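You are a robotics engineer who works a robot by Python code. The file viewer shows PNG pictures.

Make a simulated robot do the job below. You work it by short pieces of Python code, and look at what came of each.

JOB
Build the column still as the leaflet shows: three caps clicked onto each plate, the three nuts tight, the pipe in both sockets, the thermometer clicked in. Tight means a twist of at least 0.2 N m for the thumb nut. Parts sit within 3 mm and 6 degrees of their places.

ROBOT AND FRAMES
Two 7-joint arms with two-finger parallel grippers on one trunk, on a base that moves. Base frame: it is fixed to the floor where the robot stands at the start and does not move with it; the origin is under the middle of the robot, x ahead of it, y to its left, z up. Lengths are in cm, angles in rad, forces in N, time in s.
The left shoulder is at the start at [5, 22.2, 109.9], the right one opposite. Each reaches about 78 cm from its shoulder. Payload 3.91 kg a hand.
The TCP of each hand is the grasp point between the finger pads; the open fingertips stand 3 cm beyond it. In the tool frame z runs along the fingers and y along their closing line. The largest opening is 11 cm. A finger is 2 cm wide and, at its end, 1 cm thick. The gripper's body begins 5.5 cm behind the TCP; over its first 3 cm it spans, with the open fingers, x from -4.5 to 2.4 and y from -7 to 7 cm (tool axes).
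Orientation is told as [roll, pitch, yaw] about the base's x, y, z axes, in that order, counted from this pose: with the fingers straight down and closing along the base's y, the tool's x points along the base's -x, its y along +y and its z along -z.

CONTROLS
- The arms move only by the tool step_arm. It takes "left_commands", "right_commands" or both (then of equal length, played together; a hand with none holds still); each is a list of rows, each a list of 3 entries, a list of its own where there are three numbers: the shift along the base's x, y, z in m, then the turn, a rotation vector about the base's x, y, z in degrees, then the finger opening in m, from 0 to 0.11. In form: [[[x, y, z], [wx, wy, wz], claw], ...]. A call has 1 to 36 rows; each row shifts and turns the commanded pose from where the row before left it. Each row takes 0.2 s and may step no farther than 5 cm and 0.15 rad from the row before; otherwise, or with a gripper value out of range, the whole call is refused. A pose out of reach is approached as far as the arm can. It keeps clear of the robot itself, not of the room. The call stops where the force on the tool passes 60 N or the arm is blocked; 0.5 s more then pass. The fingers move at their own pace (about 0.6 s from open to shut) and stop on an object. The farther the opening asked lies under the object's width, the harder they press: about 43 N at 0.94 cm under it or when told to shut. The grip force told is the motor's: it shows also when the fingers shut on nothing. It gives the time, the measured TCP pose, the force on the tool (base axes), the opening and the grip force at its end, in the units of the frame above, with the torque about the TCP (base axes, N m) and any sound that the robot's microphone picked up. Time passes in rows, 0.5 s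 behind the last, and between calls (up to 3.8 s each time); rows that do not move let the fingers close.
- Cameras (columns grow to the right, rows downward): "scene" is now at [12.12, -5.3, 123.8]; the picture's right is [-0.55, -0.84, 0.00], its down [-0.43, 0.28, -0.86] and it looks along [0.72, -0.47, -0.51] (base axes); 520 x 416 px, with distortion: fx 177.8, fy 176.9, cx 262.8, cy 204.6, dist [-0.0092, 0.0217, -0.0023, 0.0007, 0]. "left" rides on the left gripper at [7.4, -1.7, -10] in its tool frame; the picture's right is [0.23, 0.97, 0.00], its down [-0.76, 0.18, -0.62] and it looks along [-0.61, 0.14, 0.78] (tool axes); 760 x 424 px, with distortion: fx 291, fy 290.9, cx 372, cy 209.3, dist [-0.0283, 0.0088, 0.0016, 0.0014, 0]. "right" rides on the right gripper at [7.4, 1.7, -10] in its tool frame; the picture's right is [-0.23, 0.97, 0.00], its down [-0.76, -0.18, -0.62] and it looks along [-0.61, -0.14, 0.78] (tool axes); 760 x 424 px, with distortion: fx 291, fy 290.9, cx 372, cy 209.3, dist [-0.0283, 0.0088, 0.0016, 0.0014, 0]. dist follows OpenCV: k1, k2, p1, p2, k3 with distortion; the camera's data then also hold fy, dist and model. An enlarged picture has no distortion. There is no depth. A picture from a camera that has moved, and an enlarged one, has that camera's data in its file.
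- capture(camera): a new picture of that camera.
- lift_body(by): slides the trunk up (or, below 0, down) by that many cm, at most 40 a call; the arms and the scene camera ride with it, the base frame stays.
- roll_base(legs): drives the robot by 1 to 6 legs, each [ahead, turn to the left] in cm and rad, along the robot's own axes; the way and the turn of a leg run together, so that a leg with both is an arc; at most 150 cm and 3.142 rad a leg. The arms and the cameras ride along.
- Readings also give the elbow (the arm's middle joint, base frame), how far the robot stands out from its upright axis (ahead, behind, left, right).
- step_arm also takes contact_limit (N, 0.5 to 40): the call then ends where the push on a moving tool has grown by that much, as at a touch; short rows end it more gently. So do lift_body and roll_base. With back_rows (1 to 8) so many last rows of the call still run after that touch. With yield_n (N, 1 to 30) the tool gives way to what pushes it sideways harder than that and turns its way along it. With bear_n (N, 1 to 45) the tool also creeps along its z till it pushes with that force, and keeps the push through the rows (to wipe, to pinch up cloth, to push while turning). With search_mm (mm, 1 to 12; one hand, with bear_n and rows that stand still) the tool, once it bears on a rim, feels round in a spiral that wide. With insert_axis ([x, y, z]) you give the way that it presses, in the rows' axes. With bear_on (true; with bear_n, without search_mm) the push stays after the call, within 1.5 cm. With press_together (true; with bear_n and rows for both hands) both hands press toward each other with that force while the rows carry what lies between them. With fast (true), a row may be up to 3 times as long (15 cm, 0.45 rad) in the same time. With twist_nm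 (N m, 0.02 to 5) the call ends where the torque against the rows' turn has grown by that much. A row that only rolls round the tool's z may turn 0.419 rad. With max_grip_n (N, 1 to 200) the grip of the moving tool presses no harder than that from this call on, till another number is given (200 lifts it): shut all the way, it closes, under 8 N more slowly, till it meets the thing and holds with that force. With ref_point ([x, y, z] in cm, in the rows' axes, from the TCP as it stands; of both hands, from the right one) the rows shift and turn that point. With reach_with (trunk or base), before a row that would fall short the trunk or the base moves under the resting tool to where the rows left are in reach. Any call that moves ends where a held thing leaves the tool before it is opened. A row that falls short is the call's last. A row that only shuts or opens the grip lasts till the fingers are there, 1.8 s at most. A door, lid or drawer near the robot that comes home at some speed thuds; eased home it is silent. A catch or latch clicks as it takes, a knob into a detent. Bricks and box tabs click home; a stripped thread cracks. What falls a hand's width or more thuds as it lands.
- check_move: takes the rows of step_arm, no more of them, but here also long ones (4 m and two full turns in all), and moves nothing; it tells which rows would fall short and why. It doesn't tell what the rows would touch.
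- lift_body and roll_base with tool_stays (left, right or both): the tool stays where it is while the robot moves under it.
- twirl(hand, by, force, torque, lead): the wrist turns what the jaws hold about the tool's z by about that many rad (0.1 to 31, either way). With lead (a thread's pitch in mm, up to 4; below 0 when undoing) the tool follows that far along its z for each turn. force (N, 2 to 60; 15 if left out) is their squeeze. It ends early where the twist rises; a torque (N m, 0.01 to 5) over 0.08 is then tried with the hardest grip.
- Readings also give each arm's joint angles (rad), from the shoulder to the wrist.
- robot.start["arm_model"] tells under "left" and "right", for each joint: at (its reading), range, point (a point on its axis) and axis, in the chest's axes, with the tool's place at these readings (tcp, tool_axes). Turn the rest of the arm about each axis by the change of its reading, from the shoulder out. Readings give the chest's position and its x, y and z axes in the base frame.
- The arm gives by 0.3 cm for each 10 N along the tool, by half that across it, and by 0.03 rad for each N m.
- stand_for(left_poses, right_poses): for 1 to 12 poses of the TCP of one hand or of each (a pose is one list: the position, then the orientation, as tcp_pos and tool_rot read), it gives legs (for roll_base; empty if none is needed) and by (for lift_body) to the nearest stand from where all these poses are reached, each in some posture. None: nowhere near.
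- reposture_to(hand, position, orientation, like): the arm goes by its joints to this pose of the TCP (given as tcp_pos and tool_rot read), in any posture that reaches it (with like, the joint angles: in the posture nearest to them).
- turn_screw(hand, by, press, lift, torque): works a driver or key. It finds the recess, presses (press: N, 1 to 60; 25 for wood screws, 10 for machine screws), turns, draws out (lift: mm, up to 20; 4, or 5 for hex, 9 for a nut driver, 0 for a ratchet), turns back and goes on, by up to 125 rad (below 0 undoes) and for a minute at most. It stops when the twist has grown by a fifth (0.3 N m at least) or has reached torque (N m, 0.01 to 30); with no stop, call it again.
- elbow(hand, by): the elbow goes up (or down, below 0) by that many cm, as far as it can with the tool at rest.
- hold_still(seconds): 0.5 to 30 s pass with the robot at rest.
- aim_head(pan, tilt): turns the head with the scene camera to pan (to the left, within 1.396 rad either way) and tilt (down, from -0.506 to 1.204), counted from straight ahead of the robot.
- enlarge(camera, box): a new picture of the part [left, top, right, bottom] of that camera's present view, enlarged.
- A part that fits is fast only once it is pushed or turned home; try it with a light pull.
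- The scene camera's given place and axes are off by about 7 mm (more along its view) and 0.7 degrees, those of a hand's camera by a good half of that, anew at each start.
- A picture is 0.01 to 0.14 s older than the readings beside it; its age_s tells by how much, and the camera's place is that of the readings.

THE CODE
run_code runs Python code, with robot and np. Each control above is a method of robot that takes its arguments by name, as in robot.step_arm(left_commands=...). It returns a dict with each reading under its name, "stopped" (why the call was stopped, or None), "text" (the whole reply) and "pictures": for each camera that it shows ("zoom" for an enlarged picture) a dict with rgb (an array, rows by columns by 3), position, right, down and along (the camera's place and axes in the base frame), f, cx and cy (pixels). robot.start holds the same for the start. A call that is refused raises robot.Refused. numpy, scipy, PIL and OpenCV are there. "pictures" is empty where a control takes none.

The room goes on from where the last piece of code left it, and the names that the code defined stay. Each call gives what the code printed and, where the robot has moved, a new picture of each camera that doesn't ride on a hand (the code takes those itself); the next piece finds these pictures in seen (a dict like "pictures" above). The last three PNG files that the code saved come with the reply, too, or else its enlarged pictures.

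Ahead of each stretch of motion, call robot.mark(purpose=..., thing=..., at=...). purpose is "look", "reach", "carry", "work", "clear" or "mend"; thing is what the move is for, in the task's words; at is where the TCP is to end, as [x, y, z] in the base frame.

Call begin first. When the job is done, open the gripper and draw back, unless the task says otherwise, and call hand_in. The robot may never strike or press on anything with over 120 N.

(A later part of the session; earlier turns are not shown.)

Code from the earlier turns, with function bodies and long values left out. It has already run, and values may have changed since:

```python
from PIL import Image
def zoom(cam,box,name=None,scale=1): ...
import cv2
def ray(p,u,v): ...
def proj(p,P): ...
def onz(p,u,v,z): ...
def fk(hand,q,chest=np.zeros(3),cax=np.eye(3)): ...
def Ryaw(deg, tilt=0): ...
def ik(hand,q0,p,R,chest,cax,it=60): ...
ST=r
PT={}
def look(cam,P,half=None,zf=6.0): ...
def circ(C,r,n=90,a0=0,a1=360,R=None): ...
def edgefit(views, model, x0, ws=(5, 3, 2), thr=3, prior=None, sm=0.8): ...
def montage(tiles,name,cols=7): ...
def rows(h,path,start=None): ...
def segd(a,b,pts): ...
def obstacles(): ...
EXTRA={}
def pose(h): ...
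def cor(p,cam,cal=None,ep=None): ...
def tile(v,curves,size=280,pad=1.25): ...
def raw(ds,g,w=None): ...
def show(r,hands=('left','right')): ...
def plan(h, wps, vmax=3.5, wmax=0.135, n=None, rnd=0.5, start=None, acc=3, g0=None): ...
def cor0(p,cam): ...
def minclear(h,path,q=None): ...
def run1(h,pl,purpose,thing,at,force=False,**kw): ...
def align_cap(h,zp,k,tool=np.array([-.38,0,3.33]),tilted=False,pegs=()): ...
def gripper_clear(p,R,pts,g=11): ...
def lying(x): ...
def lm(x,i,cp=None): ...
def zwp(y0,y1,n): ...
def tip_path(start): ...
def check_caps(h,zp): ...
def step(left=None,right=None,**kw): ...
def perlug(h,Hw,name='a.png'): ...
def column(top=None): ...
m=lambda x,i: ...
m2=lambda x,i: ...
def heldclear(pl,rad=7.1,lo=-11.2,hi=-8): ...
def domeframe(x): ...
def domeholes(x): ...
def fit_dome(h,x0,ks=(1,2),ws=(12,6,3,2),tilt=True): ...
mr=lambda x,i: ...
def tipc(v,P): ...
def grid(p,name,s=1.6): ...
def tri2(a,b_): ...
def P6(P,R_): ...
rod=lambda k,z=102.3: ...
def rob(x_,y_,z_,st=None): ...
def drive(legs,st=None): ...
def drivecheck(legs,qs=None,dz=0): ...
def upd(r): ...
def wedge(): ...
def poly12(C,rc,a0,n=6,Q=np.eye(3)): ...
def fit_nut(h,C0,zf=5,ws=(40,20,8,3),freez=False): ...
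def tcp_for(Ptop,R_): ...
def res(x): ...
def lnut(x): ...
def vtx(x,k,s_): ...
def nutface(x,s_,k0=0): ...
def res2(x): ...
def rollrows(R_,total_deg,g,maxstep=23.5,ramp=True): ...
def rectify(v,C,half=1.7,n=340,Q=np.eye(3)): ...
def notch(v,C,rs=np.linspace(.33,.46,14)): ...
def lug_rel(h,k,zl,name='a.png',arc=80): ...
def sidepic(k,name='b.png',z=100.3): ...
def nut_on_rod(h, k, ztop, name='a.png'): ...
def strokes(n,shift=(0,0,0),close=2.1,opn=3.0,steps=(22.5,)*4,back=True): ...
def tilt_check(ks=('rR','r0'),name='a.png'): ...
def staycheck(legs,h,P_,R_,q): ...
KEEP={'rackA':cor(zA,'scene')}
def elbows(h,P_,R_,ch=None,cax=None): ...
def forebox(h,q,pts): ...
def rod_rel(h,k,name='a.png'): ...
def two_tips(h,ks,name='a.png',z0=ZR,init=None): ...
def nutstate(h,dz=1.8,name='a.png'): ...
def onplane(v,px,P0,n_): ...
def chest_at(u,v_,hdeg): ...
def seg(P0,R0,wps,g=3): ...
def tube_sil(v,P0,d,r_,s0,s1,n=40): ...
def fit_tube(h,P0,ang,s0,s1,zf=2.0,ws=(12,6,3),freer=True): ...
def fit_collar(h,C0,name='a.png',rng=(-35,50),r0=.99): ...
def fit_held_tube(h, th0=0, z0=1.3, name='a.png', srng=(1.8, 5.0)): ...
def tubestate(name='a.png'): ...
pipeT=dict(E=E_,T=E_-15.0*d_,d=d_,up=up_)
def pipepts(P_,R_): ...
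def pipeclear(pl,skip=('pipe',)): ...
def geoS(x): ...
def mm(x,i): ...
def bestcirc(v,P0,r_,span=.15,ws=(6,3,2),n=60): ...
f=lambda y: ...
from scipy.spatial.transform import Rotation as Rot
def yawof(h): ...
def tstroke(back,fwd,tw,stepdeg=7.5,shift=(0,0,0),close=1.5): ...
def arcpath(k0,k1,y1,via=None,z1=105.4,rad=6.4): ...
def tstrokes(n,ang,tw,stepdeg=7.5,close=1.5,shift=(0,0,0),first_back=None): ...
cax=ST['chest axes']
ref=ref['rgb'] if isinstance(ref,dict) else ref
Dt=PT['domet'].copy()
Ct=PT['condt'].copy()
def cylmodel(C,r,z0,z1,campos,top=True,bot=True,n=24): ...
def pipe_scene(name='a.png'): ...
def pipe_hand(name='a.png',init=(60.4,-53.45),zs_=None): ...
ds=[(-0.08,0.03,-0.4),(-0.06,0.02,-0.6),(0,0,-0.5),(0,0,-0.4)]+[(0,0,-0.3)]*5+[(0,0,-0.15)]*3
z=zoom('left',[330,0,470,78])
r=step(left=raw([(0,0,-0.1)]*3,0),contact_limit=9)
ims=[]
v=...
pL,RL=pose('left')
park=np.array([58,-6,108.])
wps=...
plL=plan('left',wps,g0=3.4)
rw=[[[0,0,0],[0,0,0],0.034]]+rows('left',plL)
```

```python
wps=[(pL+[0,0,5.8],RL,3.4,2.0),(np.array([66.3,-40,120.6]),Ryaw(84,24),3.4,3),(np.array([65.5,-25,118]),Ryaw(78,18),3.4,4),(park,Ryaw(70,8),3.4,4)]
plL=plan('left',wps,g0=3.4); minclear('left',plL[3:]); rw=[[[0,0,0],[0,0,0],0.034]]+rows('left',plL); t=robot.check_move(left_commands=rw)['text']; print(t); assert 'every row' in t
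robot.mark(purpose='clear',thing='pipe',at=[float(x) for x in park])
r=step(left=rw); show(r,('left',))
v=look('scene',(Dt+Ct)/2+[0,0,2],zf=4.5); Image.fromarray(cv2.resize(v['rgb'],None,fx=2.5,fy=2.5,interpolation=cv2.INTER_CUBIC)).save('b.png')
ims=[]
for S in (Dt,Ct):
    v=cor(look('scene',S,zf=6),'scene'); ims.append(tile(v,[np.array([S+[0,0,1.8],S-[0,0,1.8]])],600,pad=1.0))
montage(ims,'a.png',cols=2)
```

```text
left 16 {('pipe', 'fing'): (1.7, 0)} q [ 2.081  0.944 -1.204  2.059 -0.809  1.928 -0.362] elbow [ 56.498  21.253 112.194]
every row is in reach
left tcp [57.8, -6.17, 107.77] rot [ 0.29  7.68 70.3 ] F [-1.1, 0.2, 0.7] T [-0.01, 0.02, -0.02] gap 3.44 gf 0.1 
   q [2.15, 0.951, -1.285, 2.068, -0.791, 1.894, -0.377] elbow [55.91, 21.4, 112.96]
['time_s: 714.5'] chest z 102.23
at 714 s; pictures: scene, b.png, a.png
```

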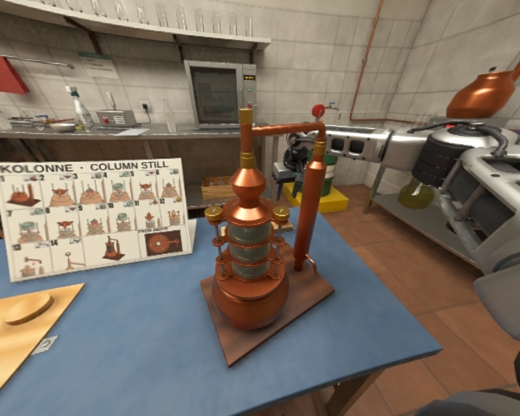

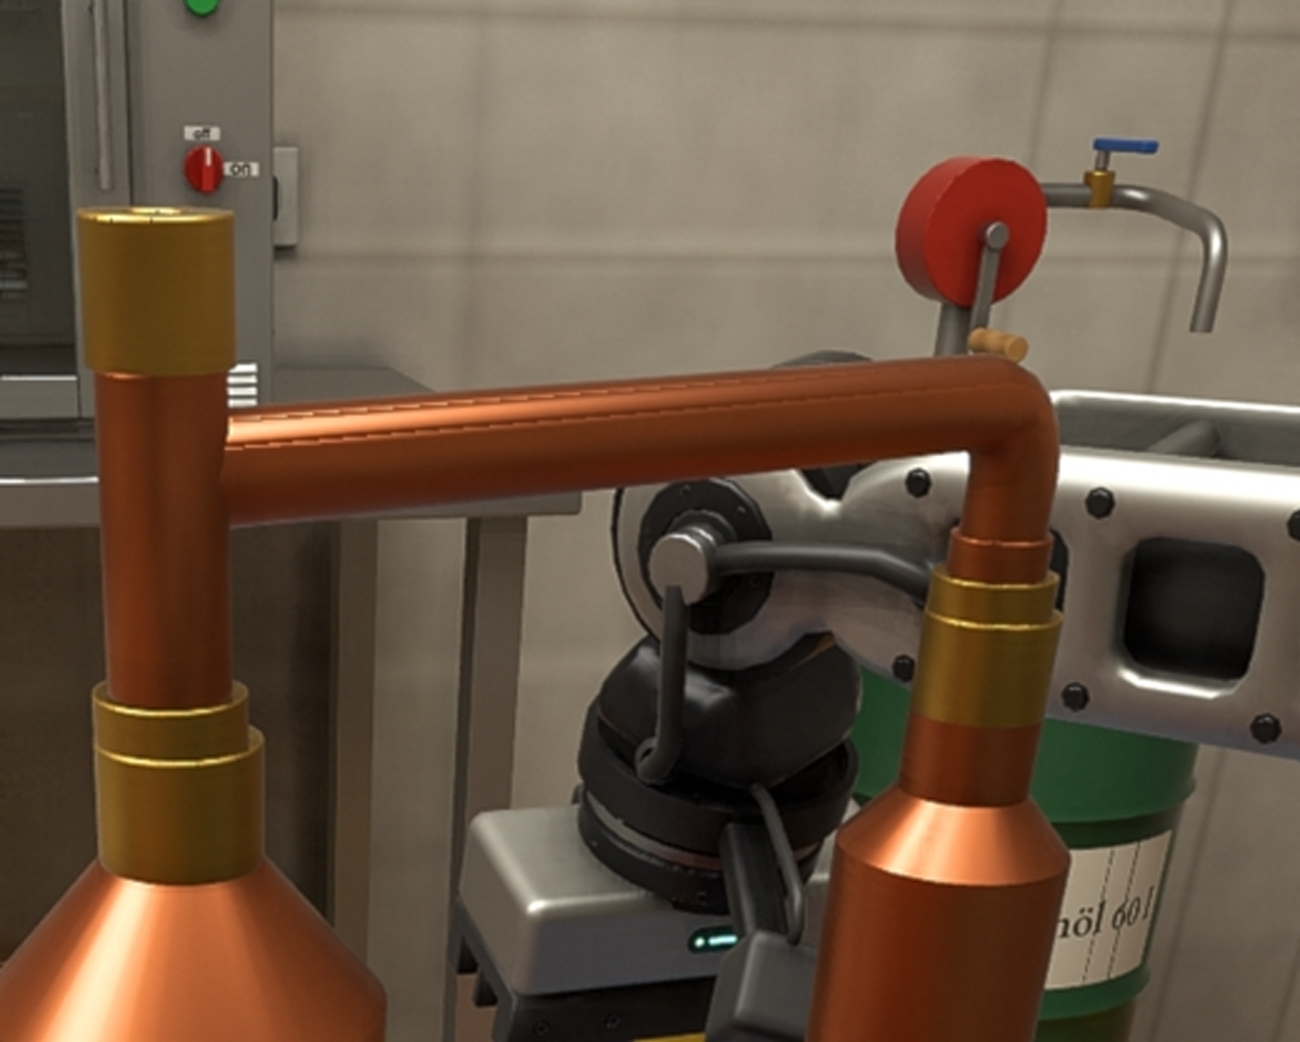

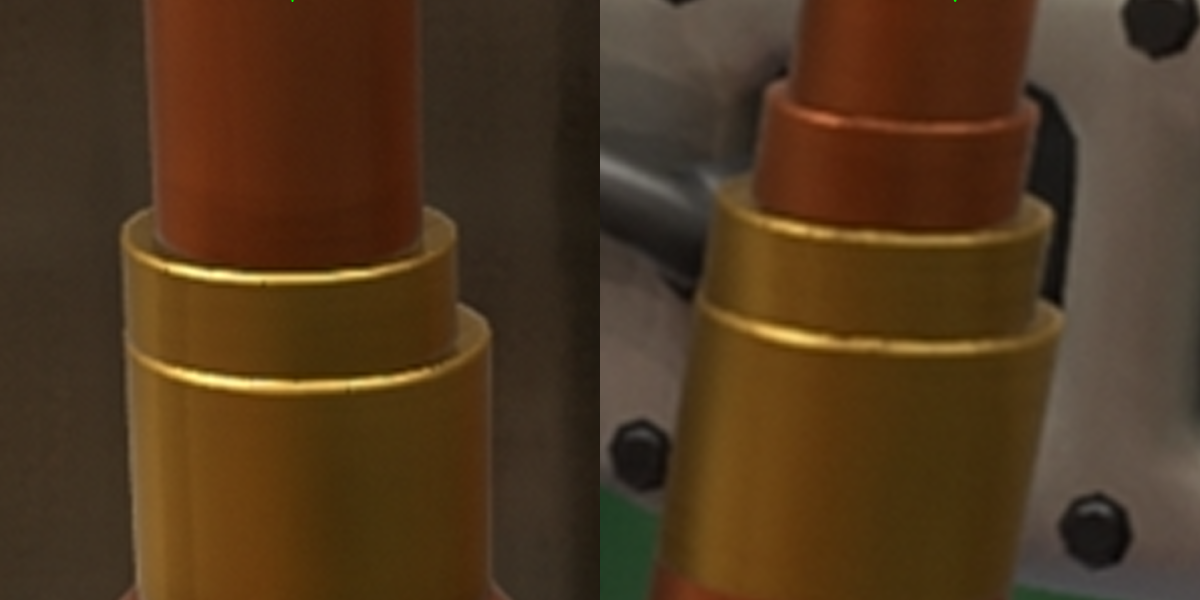

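```python
v=cor0(look('right',PT['therm'],zf=6),'right'); cp=np.array(v['position'])
C0=PT['therm'].copy()
cd=np.arctan2(*(cp-C0)[[1,0]]); a_=cd+np.radians(np.linspace(-60,60,30))
mm=lambda x,i:[circ([x[0],x[1],C0[2]],x[2],80),circ([x[0],x[1],C0[2]],x[3],80),np.r_[x[0],x[1],C0[2]-x[4]]+x[5]*np.c_[np.cos(a_),np.sin(a_),0*a_]]
u0=onz(v,374,228,C0[2]); print(u0)
x,e,n=edgefit([v],lambda x,i:mm(np.r_[x,x[2]+.13],i),[u0[0],u0[1],1.6,1.32,1.2],ws=(10,6,3),thr=5); print(x.round(3),e)
Ct_=np.r_[x[:2],C0[2]]
im=v['rgb'].astype(int); m=(im[...,0]>150)&(im[...,1]<70)&(im[...,2]<70); yy,xx=np.nonzero(m); Pn=np.array([onz(v,a,b_,C0[2]) for a,b_ in zip(xx[::5],yy[::5])]); dn=Pn.mean(0)-Ct_
w_,V_=np.linalg.eigh(np.cov(Pn[:,:2].T)); ax=V_[:,1]*np.sign(V_[:,1]@dn[:2]); needle=np.degrees(np.arctan2(ax[1],ax[0])); print('needle',needle,np.degrees(np.arctan2(dn[1],dn[0])),'rel rack dir',needle+112.8)
Image.fromarray(tile(v,mm(np.r_[x,x[2]+.13],0),600)).save('a.png')
# leaflet top view, rectified
zl=zoom('scene',[125,218,195,274]); L=cor(zl,'scene')
a,b_,c_,d=PT['leafBR'],PT['leafBL'],PT['leafTL'],PT['leafTR']
ex=(a-b_)/np.linalg.norm(a-b_); ey=((d-a)+(c_-b_))/2; ey-=ex*(ey@ex); ey/=np.linalg.norm(ey)
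s,t=np.meshgrid(np.linspace(-14,0,1000),np.linspace(10,0,714)); W=a+s[...,None]*ex+t[...,None]*ey
U=proj(L,W.reshape(-1,3)).reshape(714,1000,2).astype(np.float32)
Image.fromarray(cv2.remap(L['rgb'],U[...,0],U[...,1],cv2.INTER_CUBIC)).save('b.png')
```

```text
[ 78.316 -63.915  76.458]
[ 78.32  -63.911   1.705   1.363   1.565] 0.23
needle 22.05422216309886 22.383471579547894 rel rack dir 134.85422216309885
at 714 s; pictures: a.png, b.png
```

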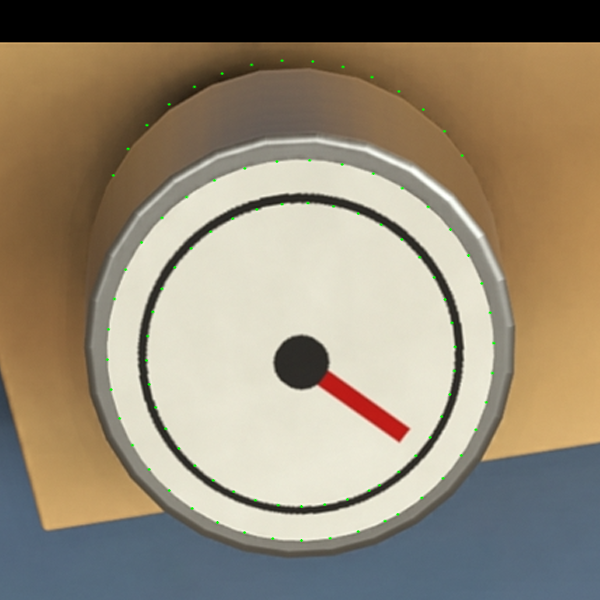

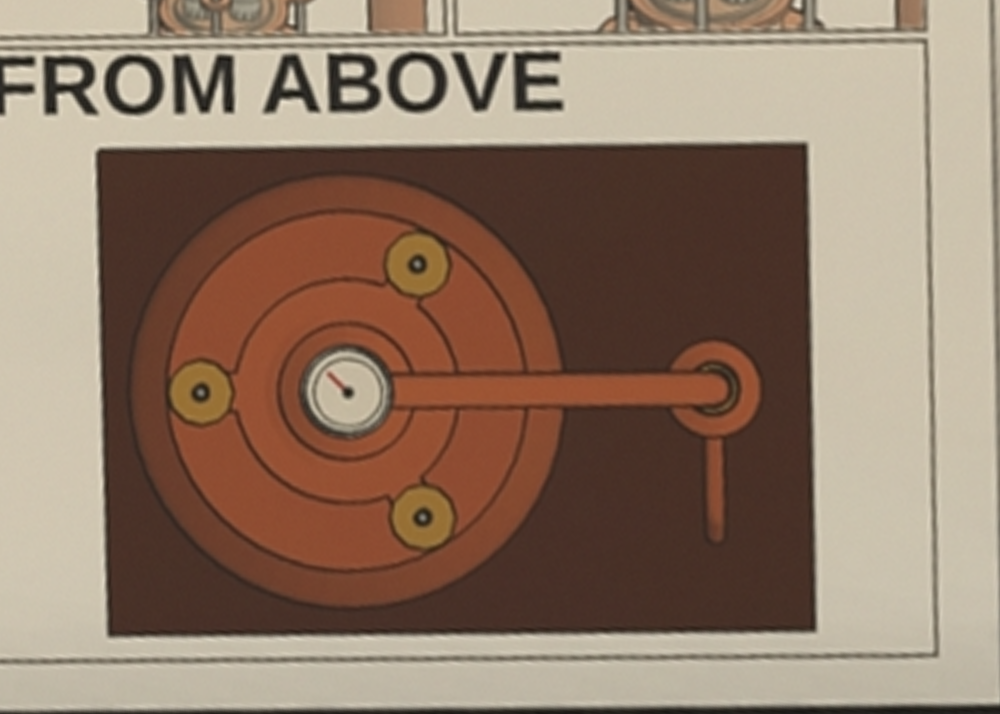

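```python
p,R=pose('right'); PT['therm']=np.array([78.32,-63.91,76.46])
Rg=Ryaw(342.3,-15); Hc=PT['therm']-[0,0,.66]; pg=Hc-Rg[:,2]*1.80; print(pg)
pl=plan('right',[(pg+[0,0,3.5],Rg,5.2,3),(pg,Rg,5.0,1.0)],g0=5.2)
r=run1('right',pl,'reach','thermometer',pg,force=True); p,R=pose('right'); print(p)
t_,Rt,P,A=fk('right',np.array(r['right_joint angles']),np.array(r['chest position']),r['chest axes']); print('fore',segd(P[3],P[5],obstacles()['cond'][0]),P[5])
def fit_therm(C0,zf=3.2,name='a.png',free=True):
    v=cor0(look('right',C0,zf=zf),'right')
    mm=lambda x,i:[circ(x[:3],1.705,80),circ(x[:3],1.363,80)]
    x,e,n=edgefit([v],mm,C0,ws=(20,10,6,3),thr=8); Image.fromarray(tile(v,mm(x,0),700,pad=1.8)).save(name); return x,e,v
x,e,v=fit_therm(PT['therm']); print(x.round(3),e,'tool',((x-[0,0,.66]-p)@R).round(3))
```

```text
[ 77.876 -63.768  77.539]
right 9 {('therm', 'fing'): (0.6, 6)} q [ 1.639  0.852 -1.905  1.288 -1.597  1.092 -2.544] elbow [ 45.584 -66.823 103.009]
every row is in reach
right tcp [77.9, -63.83, 77.29] rot [  0.11 -14.84 -17.7 ] F [-0.7, 0.1, 0.2] T [0.04, -0.02, 0.0] gap 5.06 gf 0.1 
   q [1.635, 0.859, -1.878, 1.286, -1.6, 1.117, -2.553] elbow [45.46, -67.0, 102.05]
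['time_s: 716.8'] chest z 101.31
[ 77.98  -63.788  77.435]
fore 10.481672355824873 [ 73.267 -62.468  95.55 ]
[ 78.379 -63.866  76.449] 0.16 tool [0.032 0.048 1.694]
at 717 s; pictures: scene, a.png
```

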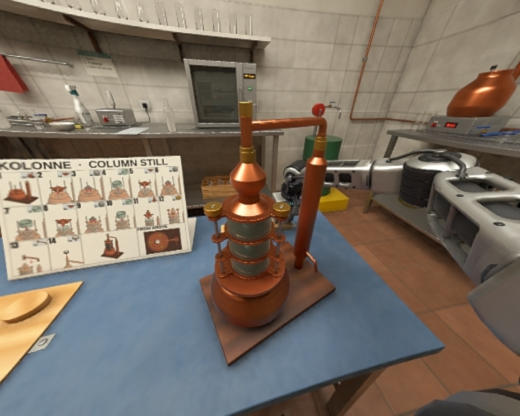

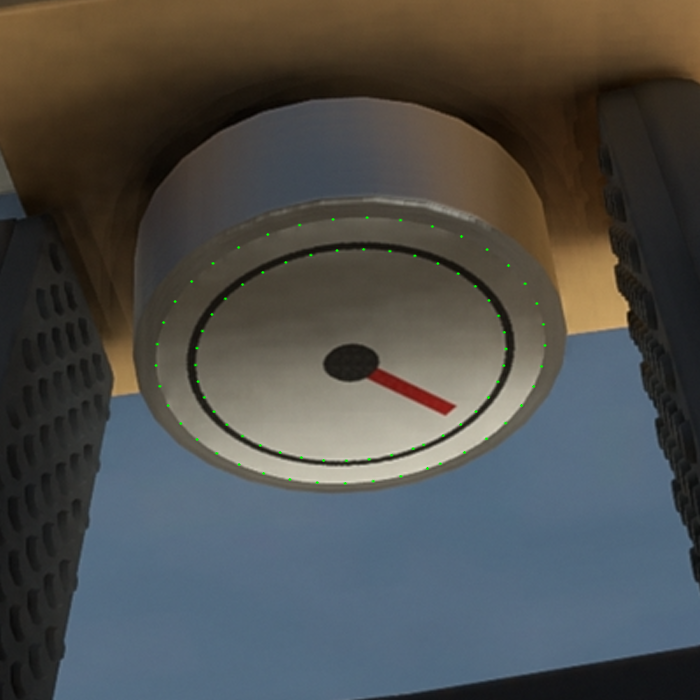

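```python
robot.mark(purpose='reach',thing='thermometer',at=[float(a) for a in p])
r=step(right=[[[0,0,0],[0,0,0],0.0]]); show(r,('right',)); p,R=pose('right')
x,e,v=fit_therm(PT['therm']); thT0=(x-p)@R; print(x.round(3),e,'top in tool',thT0.round(3))
```

```text
right tcp [77.9, -63.81, 77.29] rot [  0.11 -14.84 -17.7 ] F [0.3, 0.2, -0.4] T [0.01, -0.01, -0.01] gap 3.6 gf 42.5 
   q [1.635, 0.859, -1.878, 1.288, -1.6, 1.117, -2.552] elbow [45.46, -67.0, 102.05]
['time_s: 717.7', 'left_mean force: [-0.02, -0.08, 0.18]', 'right_mean force: [-0.24, 0.19, 0.39]'] chest z 101.31
[ 78.34  -63.91   76.475] 0.14 top in tool [-0.124 -0.022  1.03 ]
at 718 s; pictures: scene, a.png
```

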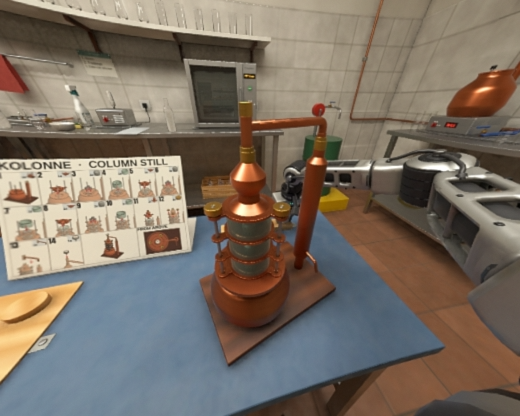

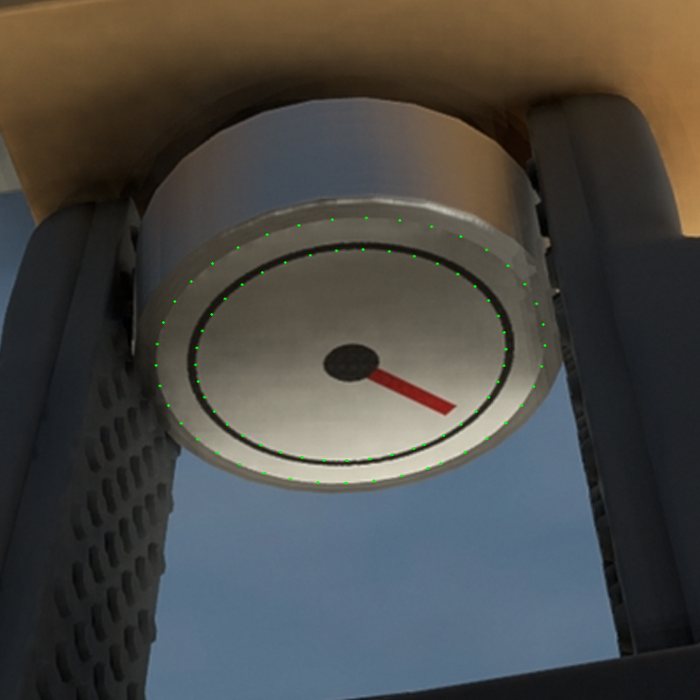

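```python
KEEP['therm_ref']=zoom('right',[280,80,450,250])['rgb']
pl=plan('right',[(p+[0,0,2.2],R,0,0.7),(p+[0,0,5],R,0,1.2)],g0=0)
r=run1('right',pl,'carry','thermometer',p+[0,0,5],force=True); p,R=pose('right'); print(p)
x,e,v=fit_therm(p+R@thT0); print(x.round(3),e,'top in tool',((x-p)@R).round(3))
now=zoom('right',[280,80,450,250])['rgb']; Image.fromarray(np.hstack([KEEP['therm_ref'],now])).save('b.png')
vs=look('scene',x-[0,0,2],zf=6); Image.fromarray(cv2.resize(vs['rgb'],None,fx=2,fy=2,interpolation=cv2.INTER_CUBIC)).save('c.png')
```

```text
right 9 {('therm', 'fing'): (0.0, 0)} q [ 1.732  0.87  -1.852  1.308 -1.571  1.227 -2.565] elbow [ 45.054 -67.047 104.084]
every row is in reach
right tcp [77.71, -63.82, 82.53] rot [  0.11 -14.84 -17.7 ] F [1.0, -0.3, -0.1] T [0.03, 0.05, -0.01] gap 3.6 gf 43.3 
   q [1.724, 0.878, -1.841, 1.316, -1.576, 1.23, -2.562] elbow [44.61, -67.18, 104.12]
['time_s: 719.8'] chest z 101.32
[ 77.778 -63.725  82.518]
[ 78.645 -64.098  80.862] 0.88 top in tool [-0.488 -0.096  1.84 ]
at 720 s; pictures: scene, a.png, b.png, c.png
```

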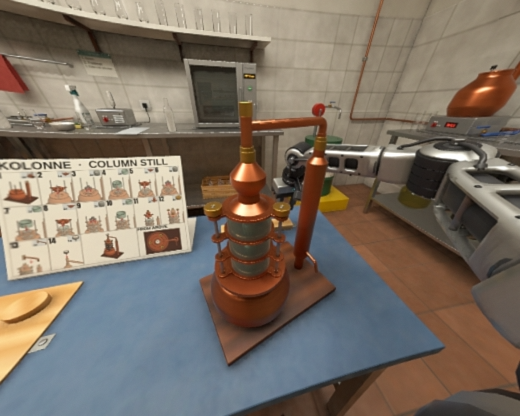

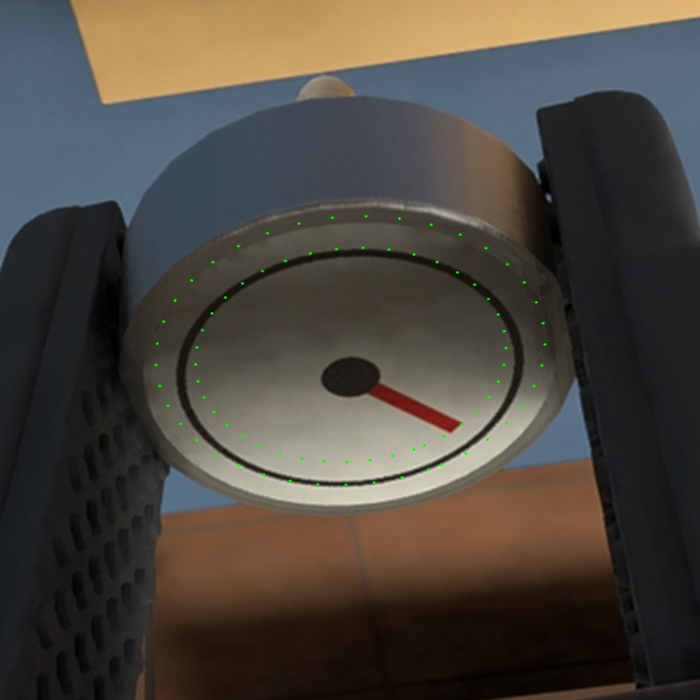

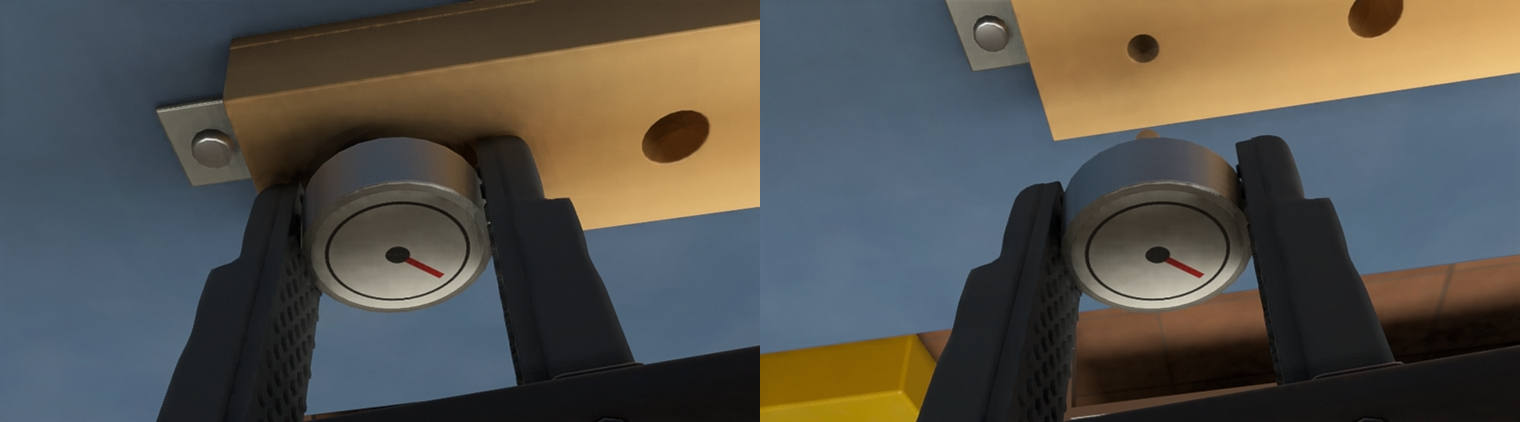

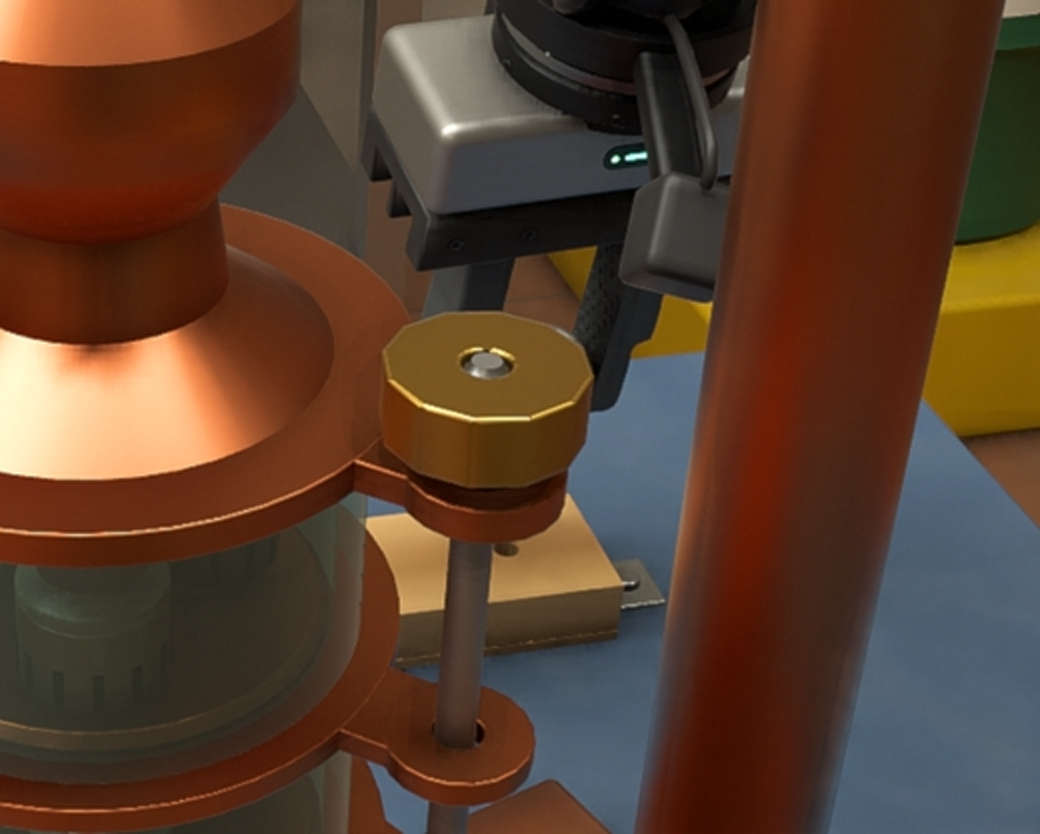

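```python
EXTRA.pop('therm',None); ST.update({k:v_ for k,v_ in r.items() if k in ST})
Rz=lambda a:Rot.from_euler('z',a,degrees=True).as_matrix()
Rt_=Rz(18.8)@R; top_h=np.r_[61.55,-38.65,120.0]; hovR=top_h-Rt_@thT0; print(hovR)
wps=[(np.array([77.8,-63.5,108]),Rz(5)@R,0,2.8),(np.array([72,-53,120.5]),Rz(12)@R,0,2.8),(hovR+[0,0,1.2],Rt_,0,2.5),(hovR,Rt_,0,1.2)]
pl=plan('right',wps,g0=0); print(minclear('right',pl)); print(len(pl),robot.check_move(right_commands=rows('right',pl+[(hovR-[0,0,3.8],Rt_,0)]))['text'])
q=np.array(r['right_joint angles']); ch=np.array(r['chest position']); O=np.vstack([obstacles()['cond'][0],EXTRA['pipe'][0]])
for P_,R_,g in pl:
    q,e=ik('right',q,P_,R_,ch,cax); t_,Rt,P,A=fk('right',q,ch,cax); print(P_.round(0),P[3].round(0),P[5].round(0),segd(P[3],P[5],O).round(1),q[5].round(2),q[6].round(2))
```

```text
[ 61.168 -38.638 120.964]
right 27 {} q [ 2.523  0.517 -1.558  1.414 -0.958  1.95  -2.29 ] elbow [ 41.728 -57.764 123.227]
True
27 every row is in reach
[ 78. -64.  83.] [ 45. -67. 104.] [ 73. -62. 101.] 10.4 1.24 -2.57
[ 78. -64.  84.] [ 45. -67. 105.] [ 73. -62. 103.] 10.4 1.27 -2.58
[ 78. -64.  87.] [ 45. -67. 105.] [ 73. -62. 105.] 10.4 1.32 -2.59
[ 78. -64.  89.] [ 45. -67. 106.] [ 73. -62. 108.] 10.4 1.38 -2.62
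[ 78. -64.  92.] [ 45. -67. 107.] [ 73. -62. 110.] 10.7 1.43 -2.65
[ 78. -64.  95.] [ 45. -66. 109.] [ 73. -62. 113.] 10.6 1.49 -2.67
[ 78. -64.  98.] [ 45. -66. 110.] [ 73. -62. 116.] 10.6 1.55 -2.71
[ 78. -64. 100.] [ 45. -65. 111.] [ 73. -62. 119.] 10.9 1.6 -2.74
[ 78. -64. 103.] [ 46. -64. 112.] [ 73. -62. 121.] 11.3 1.65 -2.79
[ 78. -63. 106.] [ 46. -63. 113.] [ 73. -62. 124.] 11.8 1.71 -2.83
[ 77. -63. 108.] [ 47. -62. 114.] [ 73. -62. 127.] 12.3 1.75 -2.85
[ 77. -61. 110.] [ 46. -62. 115.] [ 72. -61. 129.] 12.8 1.8 -2.85
[ 76. -60. 112.] [ 46. -61. 116.] [ 71. -59. 131.] 13.5 1.84 -2.83
[ 75. -58. 114.] [ 46. -61. 117.] [ 70. -57. 133.] 14.3 1.88 -2.81
[ 74. -56. 116.] [ 46. -60. 118.] [ 69. -56. 135.] 15.1 1.92 -2.79
[ 73. -55. 118.] [ 46. -59. 119.] [ 68. -54. 137.] 16.0 1.96 -2.78
[ 72. -53. 120.] [ 45. -58. 120.] [ 67. -53. 138.] 16.8 1.99 -2.76
[ 71. -51. 121.] [ 45. -58. 121.] [ 66. -51. 139.] 17.9 1.99 -2.71
[ 69. -49. 121.] [ 44. -58. 121.] [ 64. -49. 139.] 18.8 1.99 -2.64
[ 68. -47. 121.] [ 43. -58. 122.] [ 63. -47. 140.] 19.5 1.99 -2.58
[ 66. -45. 121.] [ 43. -58. 122.] [ 61. -45. 140.] 20.1 1.99 -2.51
[ 65. -43. 122.] [ 42. -58. 122.] [ 60. -43. 140.] 20.8 1.99 -2.45
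[ 63. -42. 122.] [ 42. -58. 123.] [ 59. -42. 140.] 21.4 1.98 -2.39
[ 62. -40. 122.] [ 42. -57. 123.] [ 57. -40. 140.] 22.1 1.98 -2.34
[ 61. -39. 122.] [ 42. -57. 124.] [ 56. -39. 140.] 22.2 1.97 -2.3
[ 61. -39. 121.] [ 42. -58. 123.] [ 56. -39. 140.] 22.0 1.95 -2.29
[ 61. -39. 121.] [ 42. -58. 123.] [ 56. -39. 139.] 22.0 1.95 -2.29
at 720 s; pictures: scene
```

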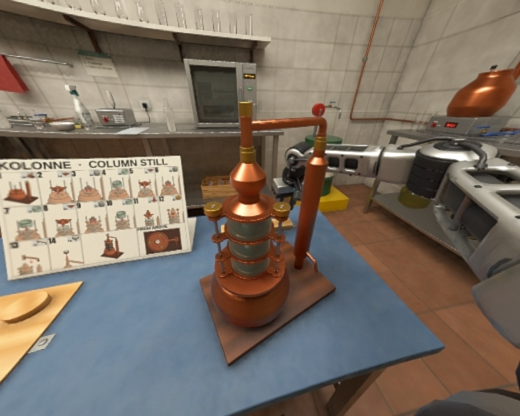

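```python
wps=[(p+[0,0,8],R,0,1.8),(np.array([77.5,-63.3,108]),Rz(0)@R,0,2.8),(np.array([71.5,-53,120.2]),Rz(7)@R,0,2.8),(hovR+[0,0,1.0],Rt_,0,2.5),(hovR,Rt_,0,1.2)]
pl=plan('right',wps,g0=0)
r=run1('right',pl,'carry','thermometer',hovR); p,R=pose('right'); print(p,yawof('right'))
now=zoom('right',[280,80,450,250])['rgb']; Image.fromarray(np.hstack([KEEP['therm_ref'],now])).save('b.png')
vs=look('scene',np.r_[61.55,-38.65,116],zf=6); Image.fromarray(cv2.resize(vs['rgb'],None,fx=2.5,fy=2.5,interpolation=cv2.INTER_CUBIC)).save('c.png')
```

```text
right 28 {} q [ 2.518  0.517 -1.55   1.414 -0.962  1.954 -2.287] elbow [ 41.823 -57.779 123.16 ]
every row is in reach
right tcp [61.23, -38.67, 120.89] rot [  0.   -14.78   1.32] F [0.4, 0.2, -0.6] T [-0.03, -0.01, 0.01] gap 3.6 gf 43.1 
   q [2.566, 0.518, -1.63, 1.422, -0.923, 1.913, -2.316] elbow [40.68, -57.4, 123.82]
['time_s: 725.9'] chest z 101.33
[ 61.296 -38.623 120.941] 1.1797207157299838
at 726 s; pictures: scene, b.png, c.png
```

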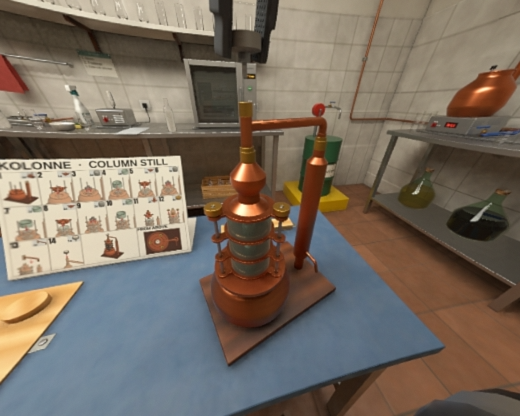

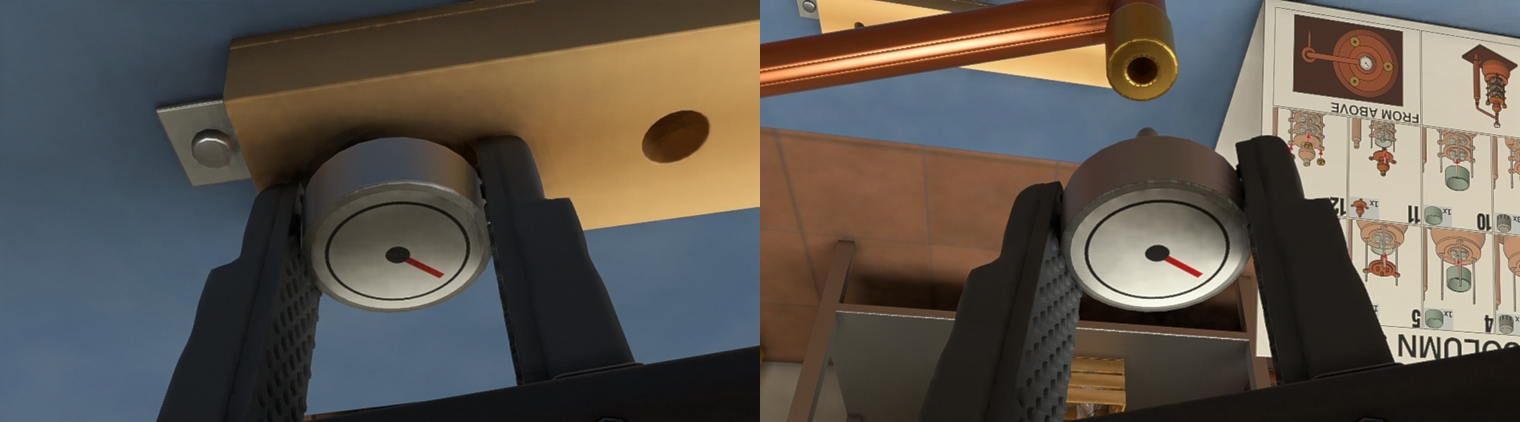

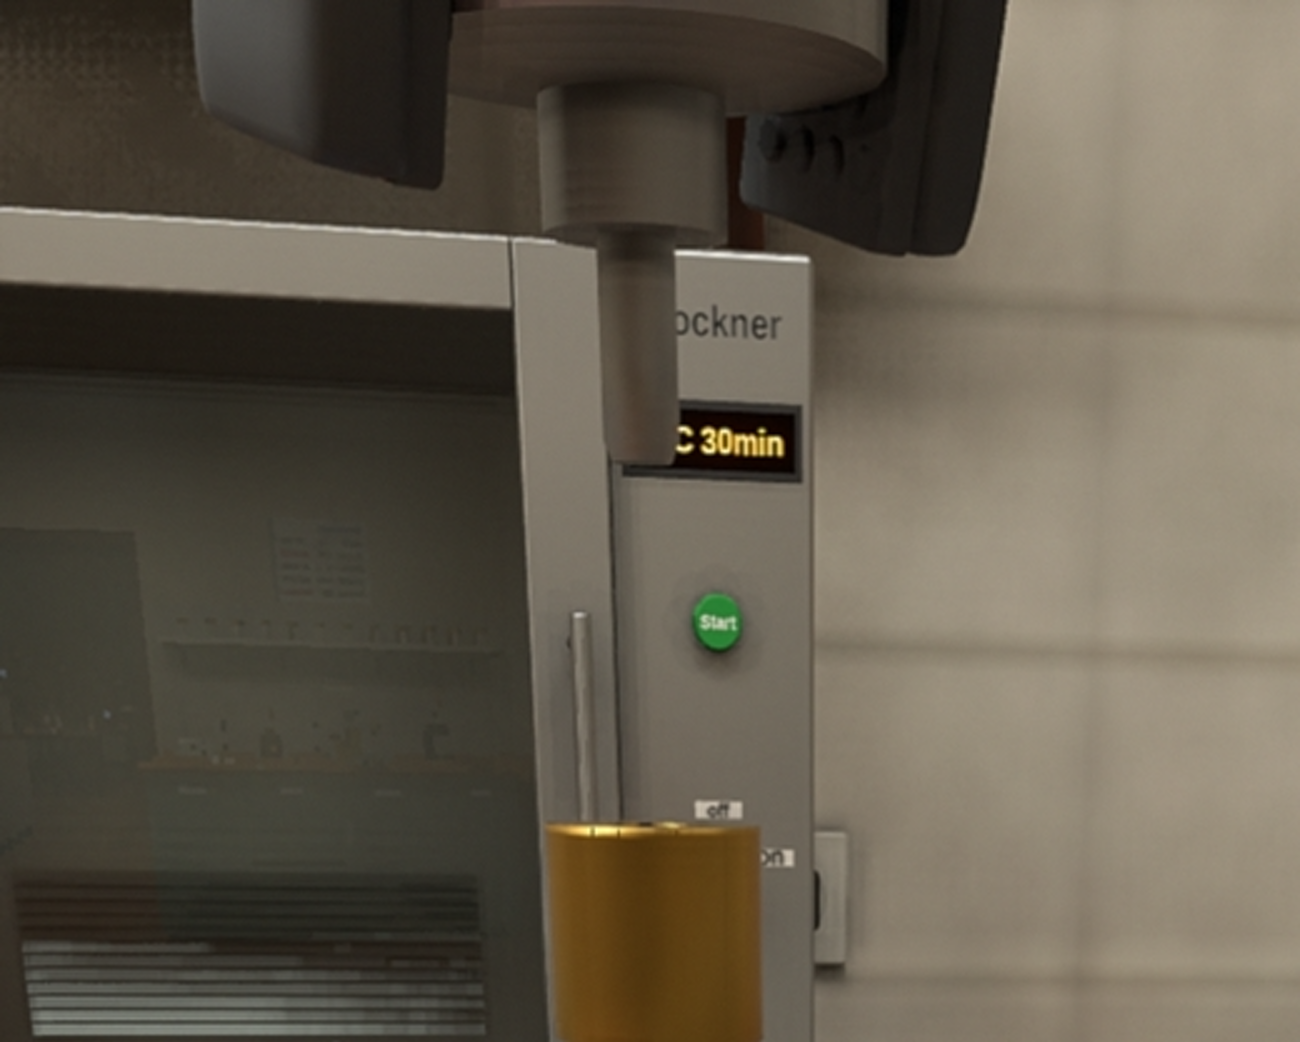

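```python
def th_scene(name='a.png',tipz=None):
    p,R=pose('right'); top=p+R@thT0; S=np.r_[61.55,-38.65,113.9]
    v=cor(look('scene',np.r_[S[:2],(S[2]+top[2]-2.5)/2],zf=6),'scene'); cp=np.array(v['position']); cd=np.arctan2(*(cp-S)[[1,0]]); side=np.array([-np.sin(cd),np.cos(cd),0])
    nrm=-np.array([np.cos(cd),np.sin(cd),0])
    def back(u_,v_):
        d=ray(v,u_,v_); d=d[1] if isinstance(d,tuple) else d; P_=cp+d*((S-cp)@nrm)/(d@nrm); return np.array([(P_-S)@side,P_[2]])
    return v,back,side,S,top
v,back,side,S,top=th_scene()
Image.fromarray(cv2.resize(v['rgb'],None,fx=2.5,fy=2.5,interpolation=cv2.INTER_CUBIC)).save('a.png')
print(side,top,(top-S)@side,v['position'])
vh=cor0(look('right',np.r_[S[:2],114.8],zf=6),'right'); Image.fromarray(cv2.resize(vh['rgb'],None,fx=2,fy=2,interpolation=cv2.INTER_CUBIC)).save('b.png')
```

```text
[-0.515 -0.857  0.   ] [ 61.677 -38.636 119.977] -0.07711984344277857 [ 39.413 -25.366 114.5  ]
at 726 s; pictures: a.png, b.png
```

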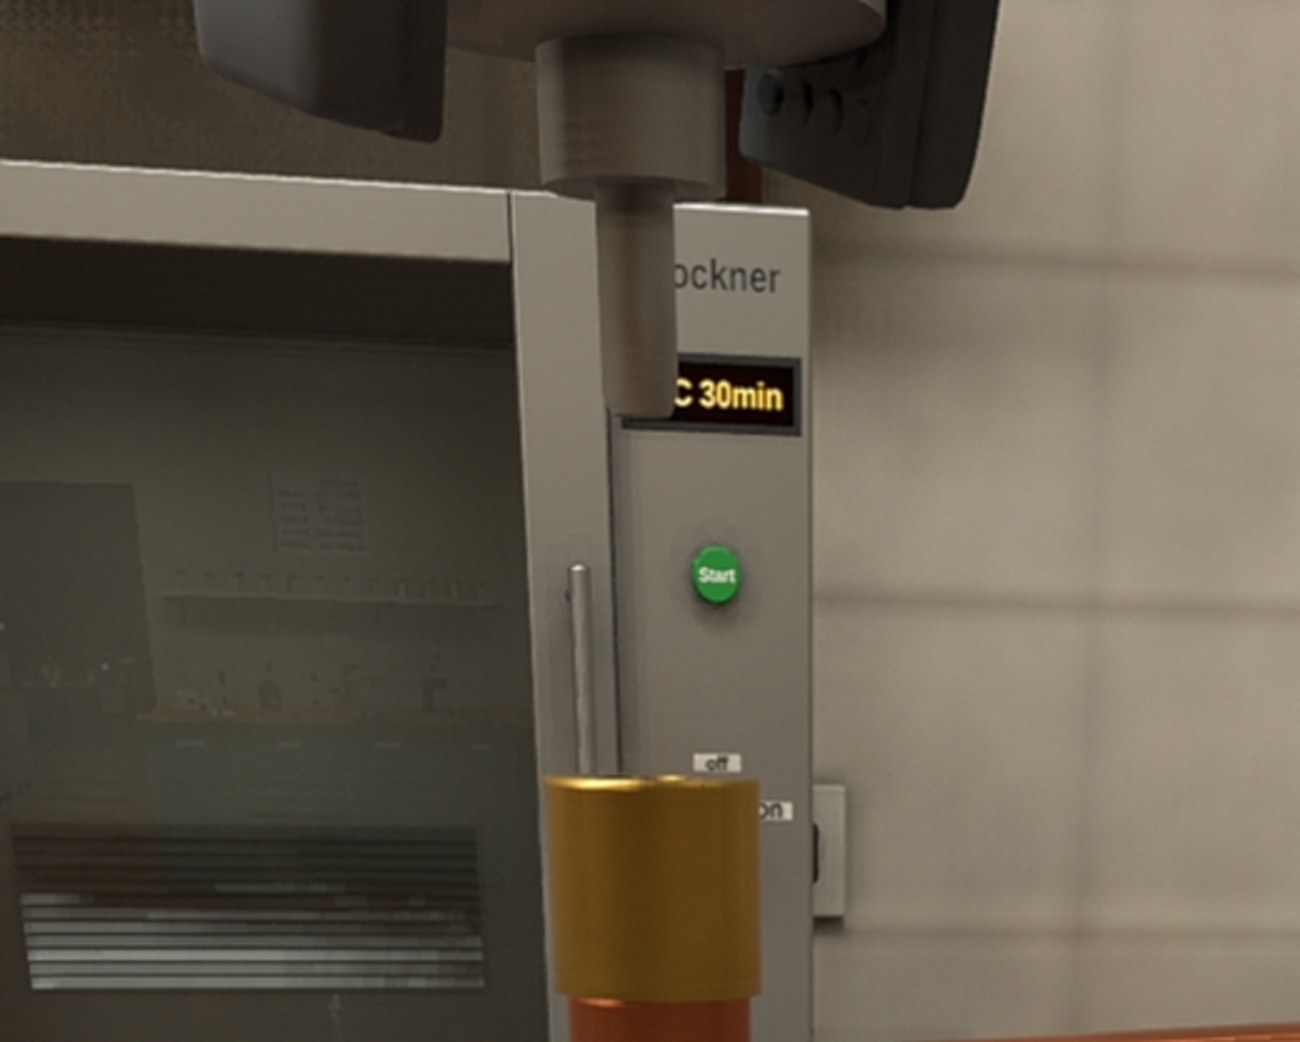

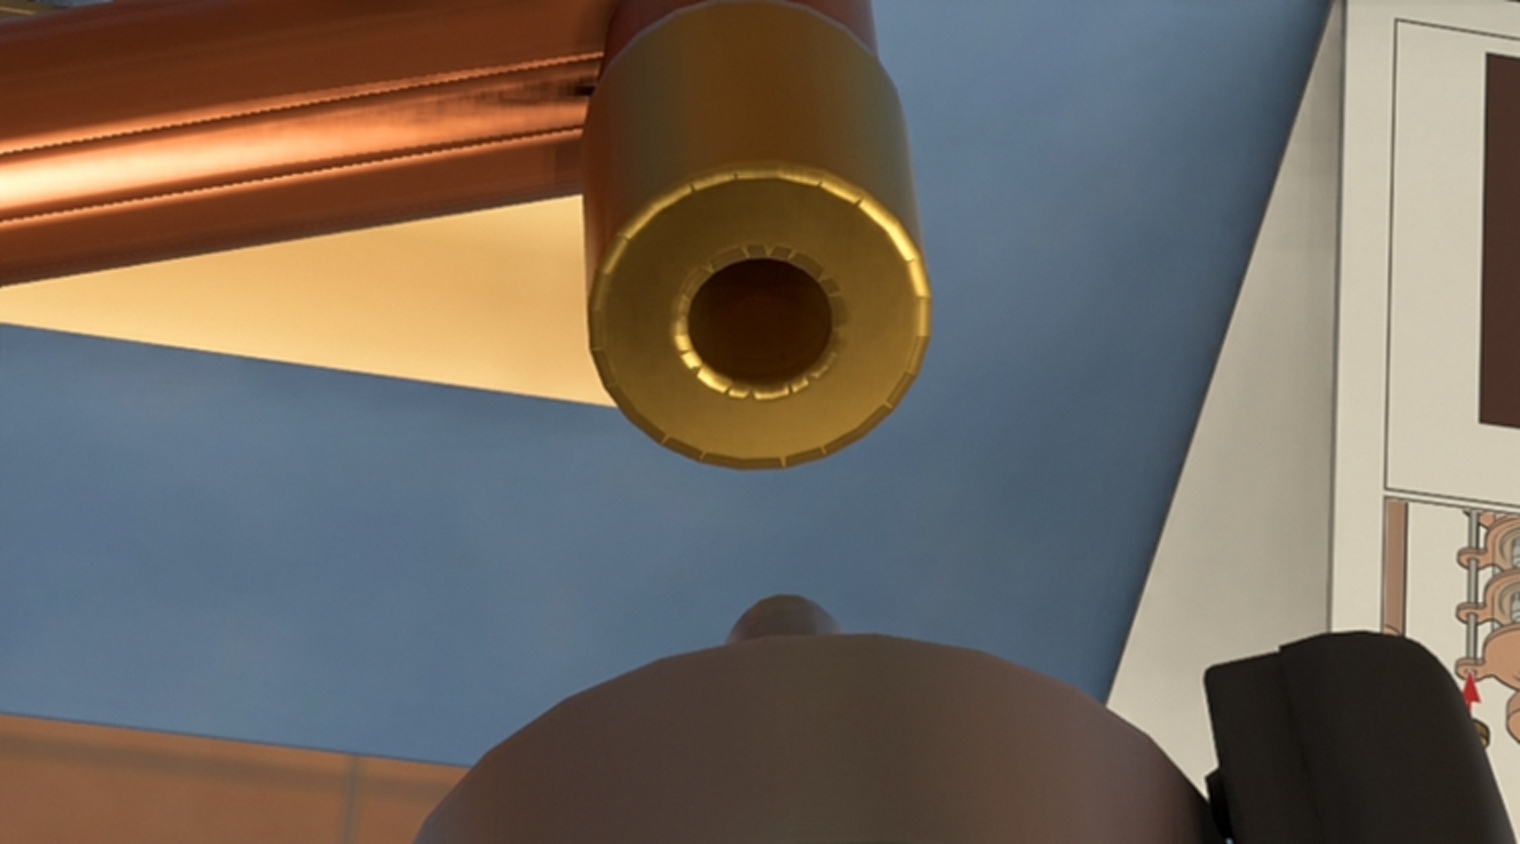

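```python
B=lambda a,b_:back((a+.5)/2.5-.5,(b_+.5)/2.5-.5)
pts=dict(sockL=(545,782),sockR=(759,782),sockL2=(556,990),sockR2=(761,990),stemL=(602,370),stemR=(677,370),stemL0=(596,205),stemR0=(674,205),tipL=(613,415),tipR=(671,417),shL=(543,186),shR=(724,191),neckL=(537,55),neckR=(723,55))
bb={k:B(*u_) for k,u_ in pts.items()}
for k,x_ in bb.items(): print(k,x_.round(3))
sock=(bb['sockL']+bb['sockR'])/2; tip=(bb['tipL']+bb['tipR'])/2; sh=(bb['shL']+bb['shR'])/2
print('sock',sock,'tip',tip,'stem mid',(bb['stemL']+bb['stemR'])/2,'shoulder',sh)
rS=(bb['sockR'][0]-bb['sockL'][0])/2
zsock=top[2]-2.38-(sh[1]-sock[1]); print('zsock',zsock,rS)
u0=onz(vh,380,160,zsock)
mm=lambda x,i:[circ([x[0],x[1],zsock-.05],x[2],60),circ([x[0],x[1],zsock-.05],x[3],40)]
x,e,n=edgefit([vh],mm,[u0[0],u0[1],.9,.38],ws=(10,6,3),thr=6); print(x.round(3),e,'need',(x[:2]-top[:2]).round(3),'side comp',(x[:2]-top[:2])@side[:2], 'scene says',sock[0]-tip[0])
ztip=top[2]-2.38-(sh[1]-tip[1])
Image.fromarray(tile(vh,mm(x,0)+[circ([top[0],top[1],ztip],.24,30),circ([top[0],top[1],ztip+.3],.32,30)],800)).save('a.png')
```

```text
sockL [ -0.937 113.833]
sockR [  0.841 113.862]
sockL2 [ -0.926 112.279]
sockR2 [  0.84  112.299]
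stemL [ -0.348 116.626]
stemR [  0.234 116.641]
stemL0 [ -0.351 117.642]
stemR0 [  0.24  117.659]
tipL [ -0.275 116.342]
tipR [  0.179 116.34 ]
shL [ -0.745 117.745]
shR [  0.621 117.754]
neckL [ -0.748 118.51 ]
neckR [  0.629 118.553]
sock [ -0.048 113.848] tip [ -0.048 116.341] stem mid [ -0.057 116.634] shoulder [ -0.062 117.749]
zsock 113.69500352138179 0.8893941958245001
[ 61.772 -38.66    0.874   0.401] 0.87 need [ 0.095 -0.024] side comp -0.028479530259268738 scene says -0.00035348812290043885
at 726 s; pictures: a.png
```

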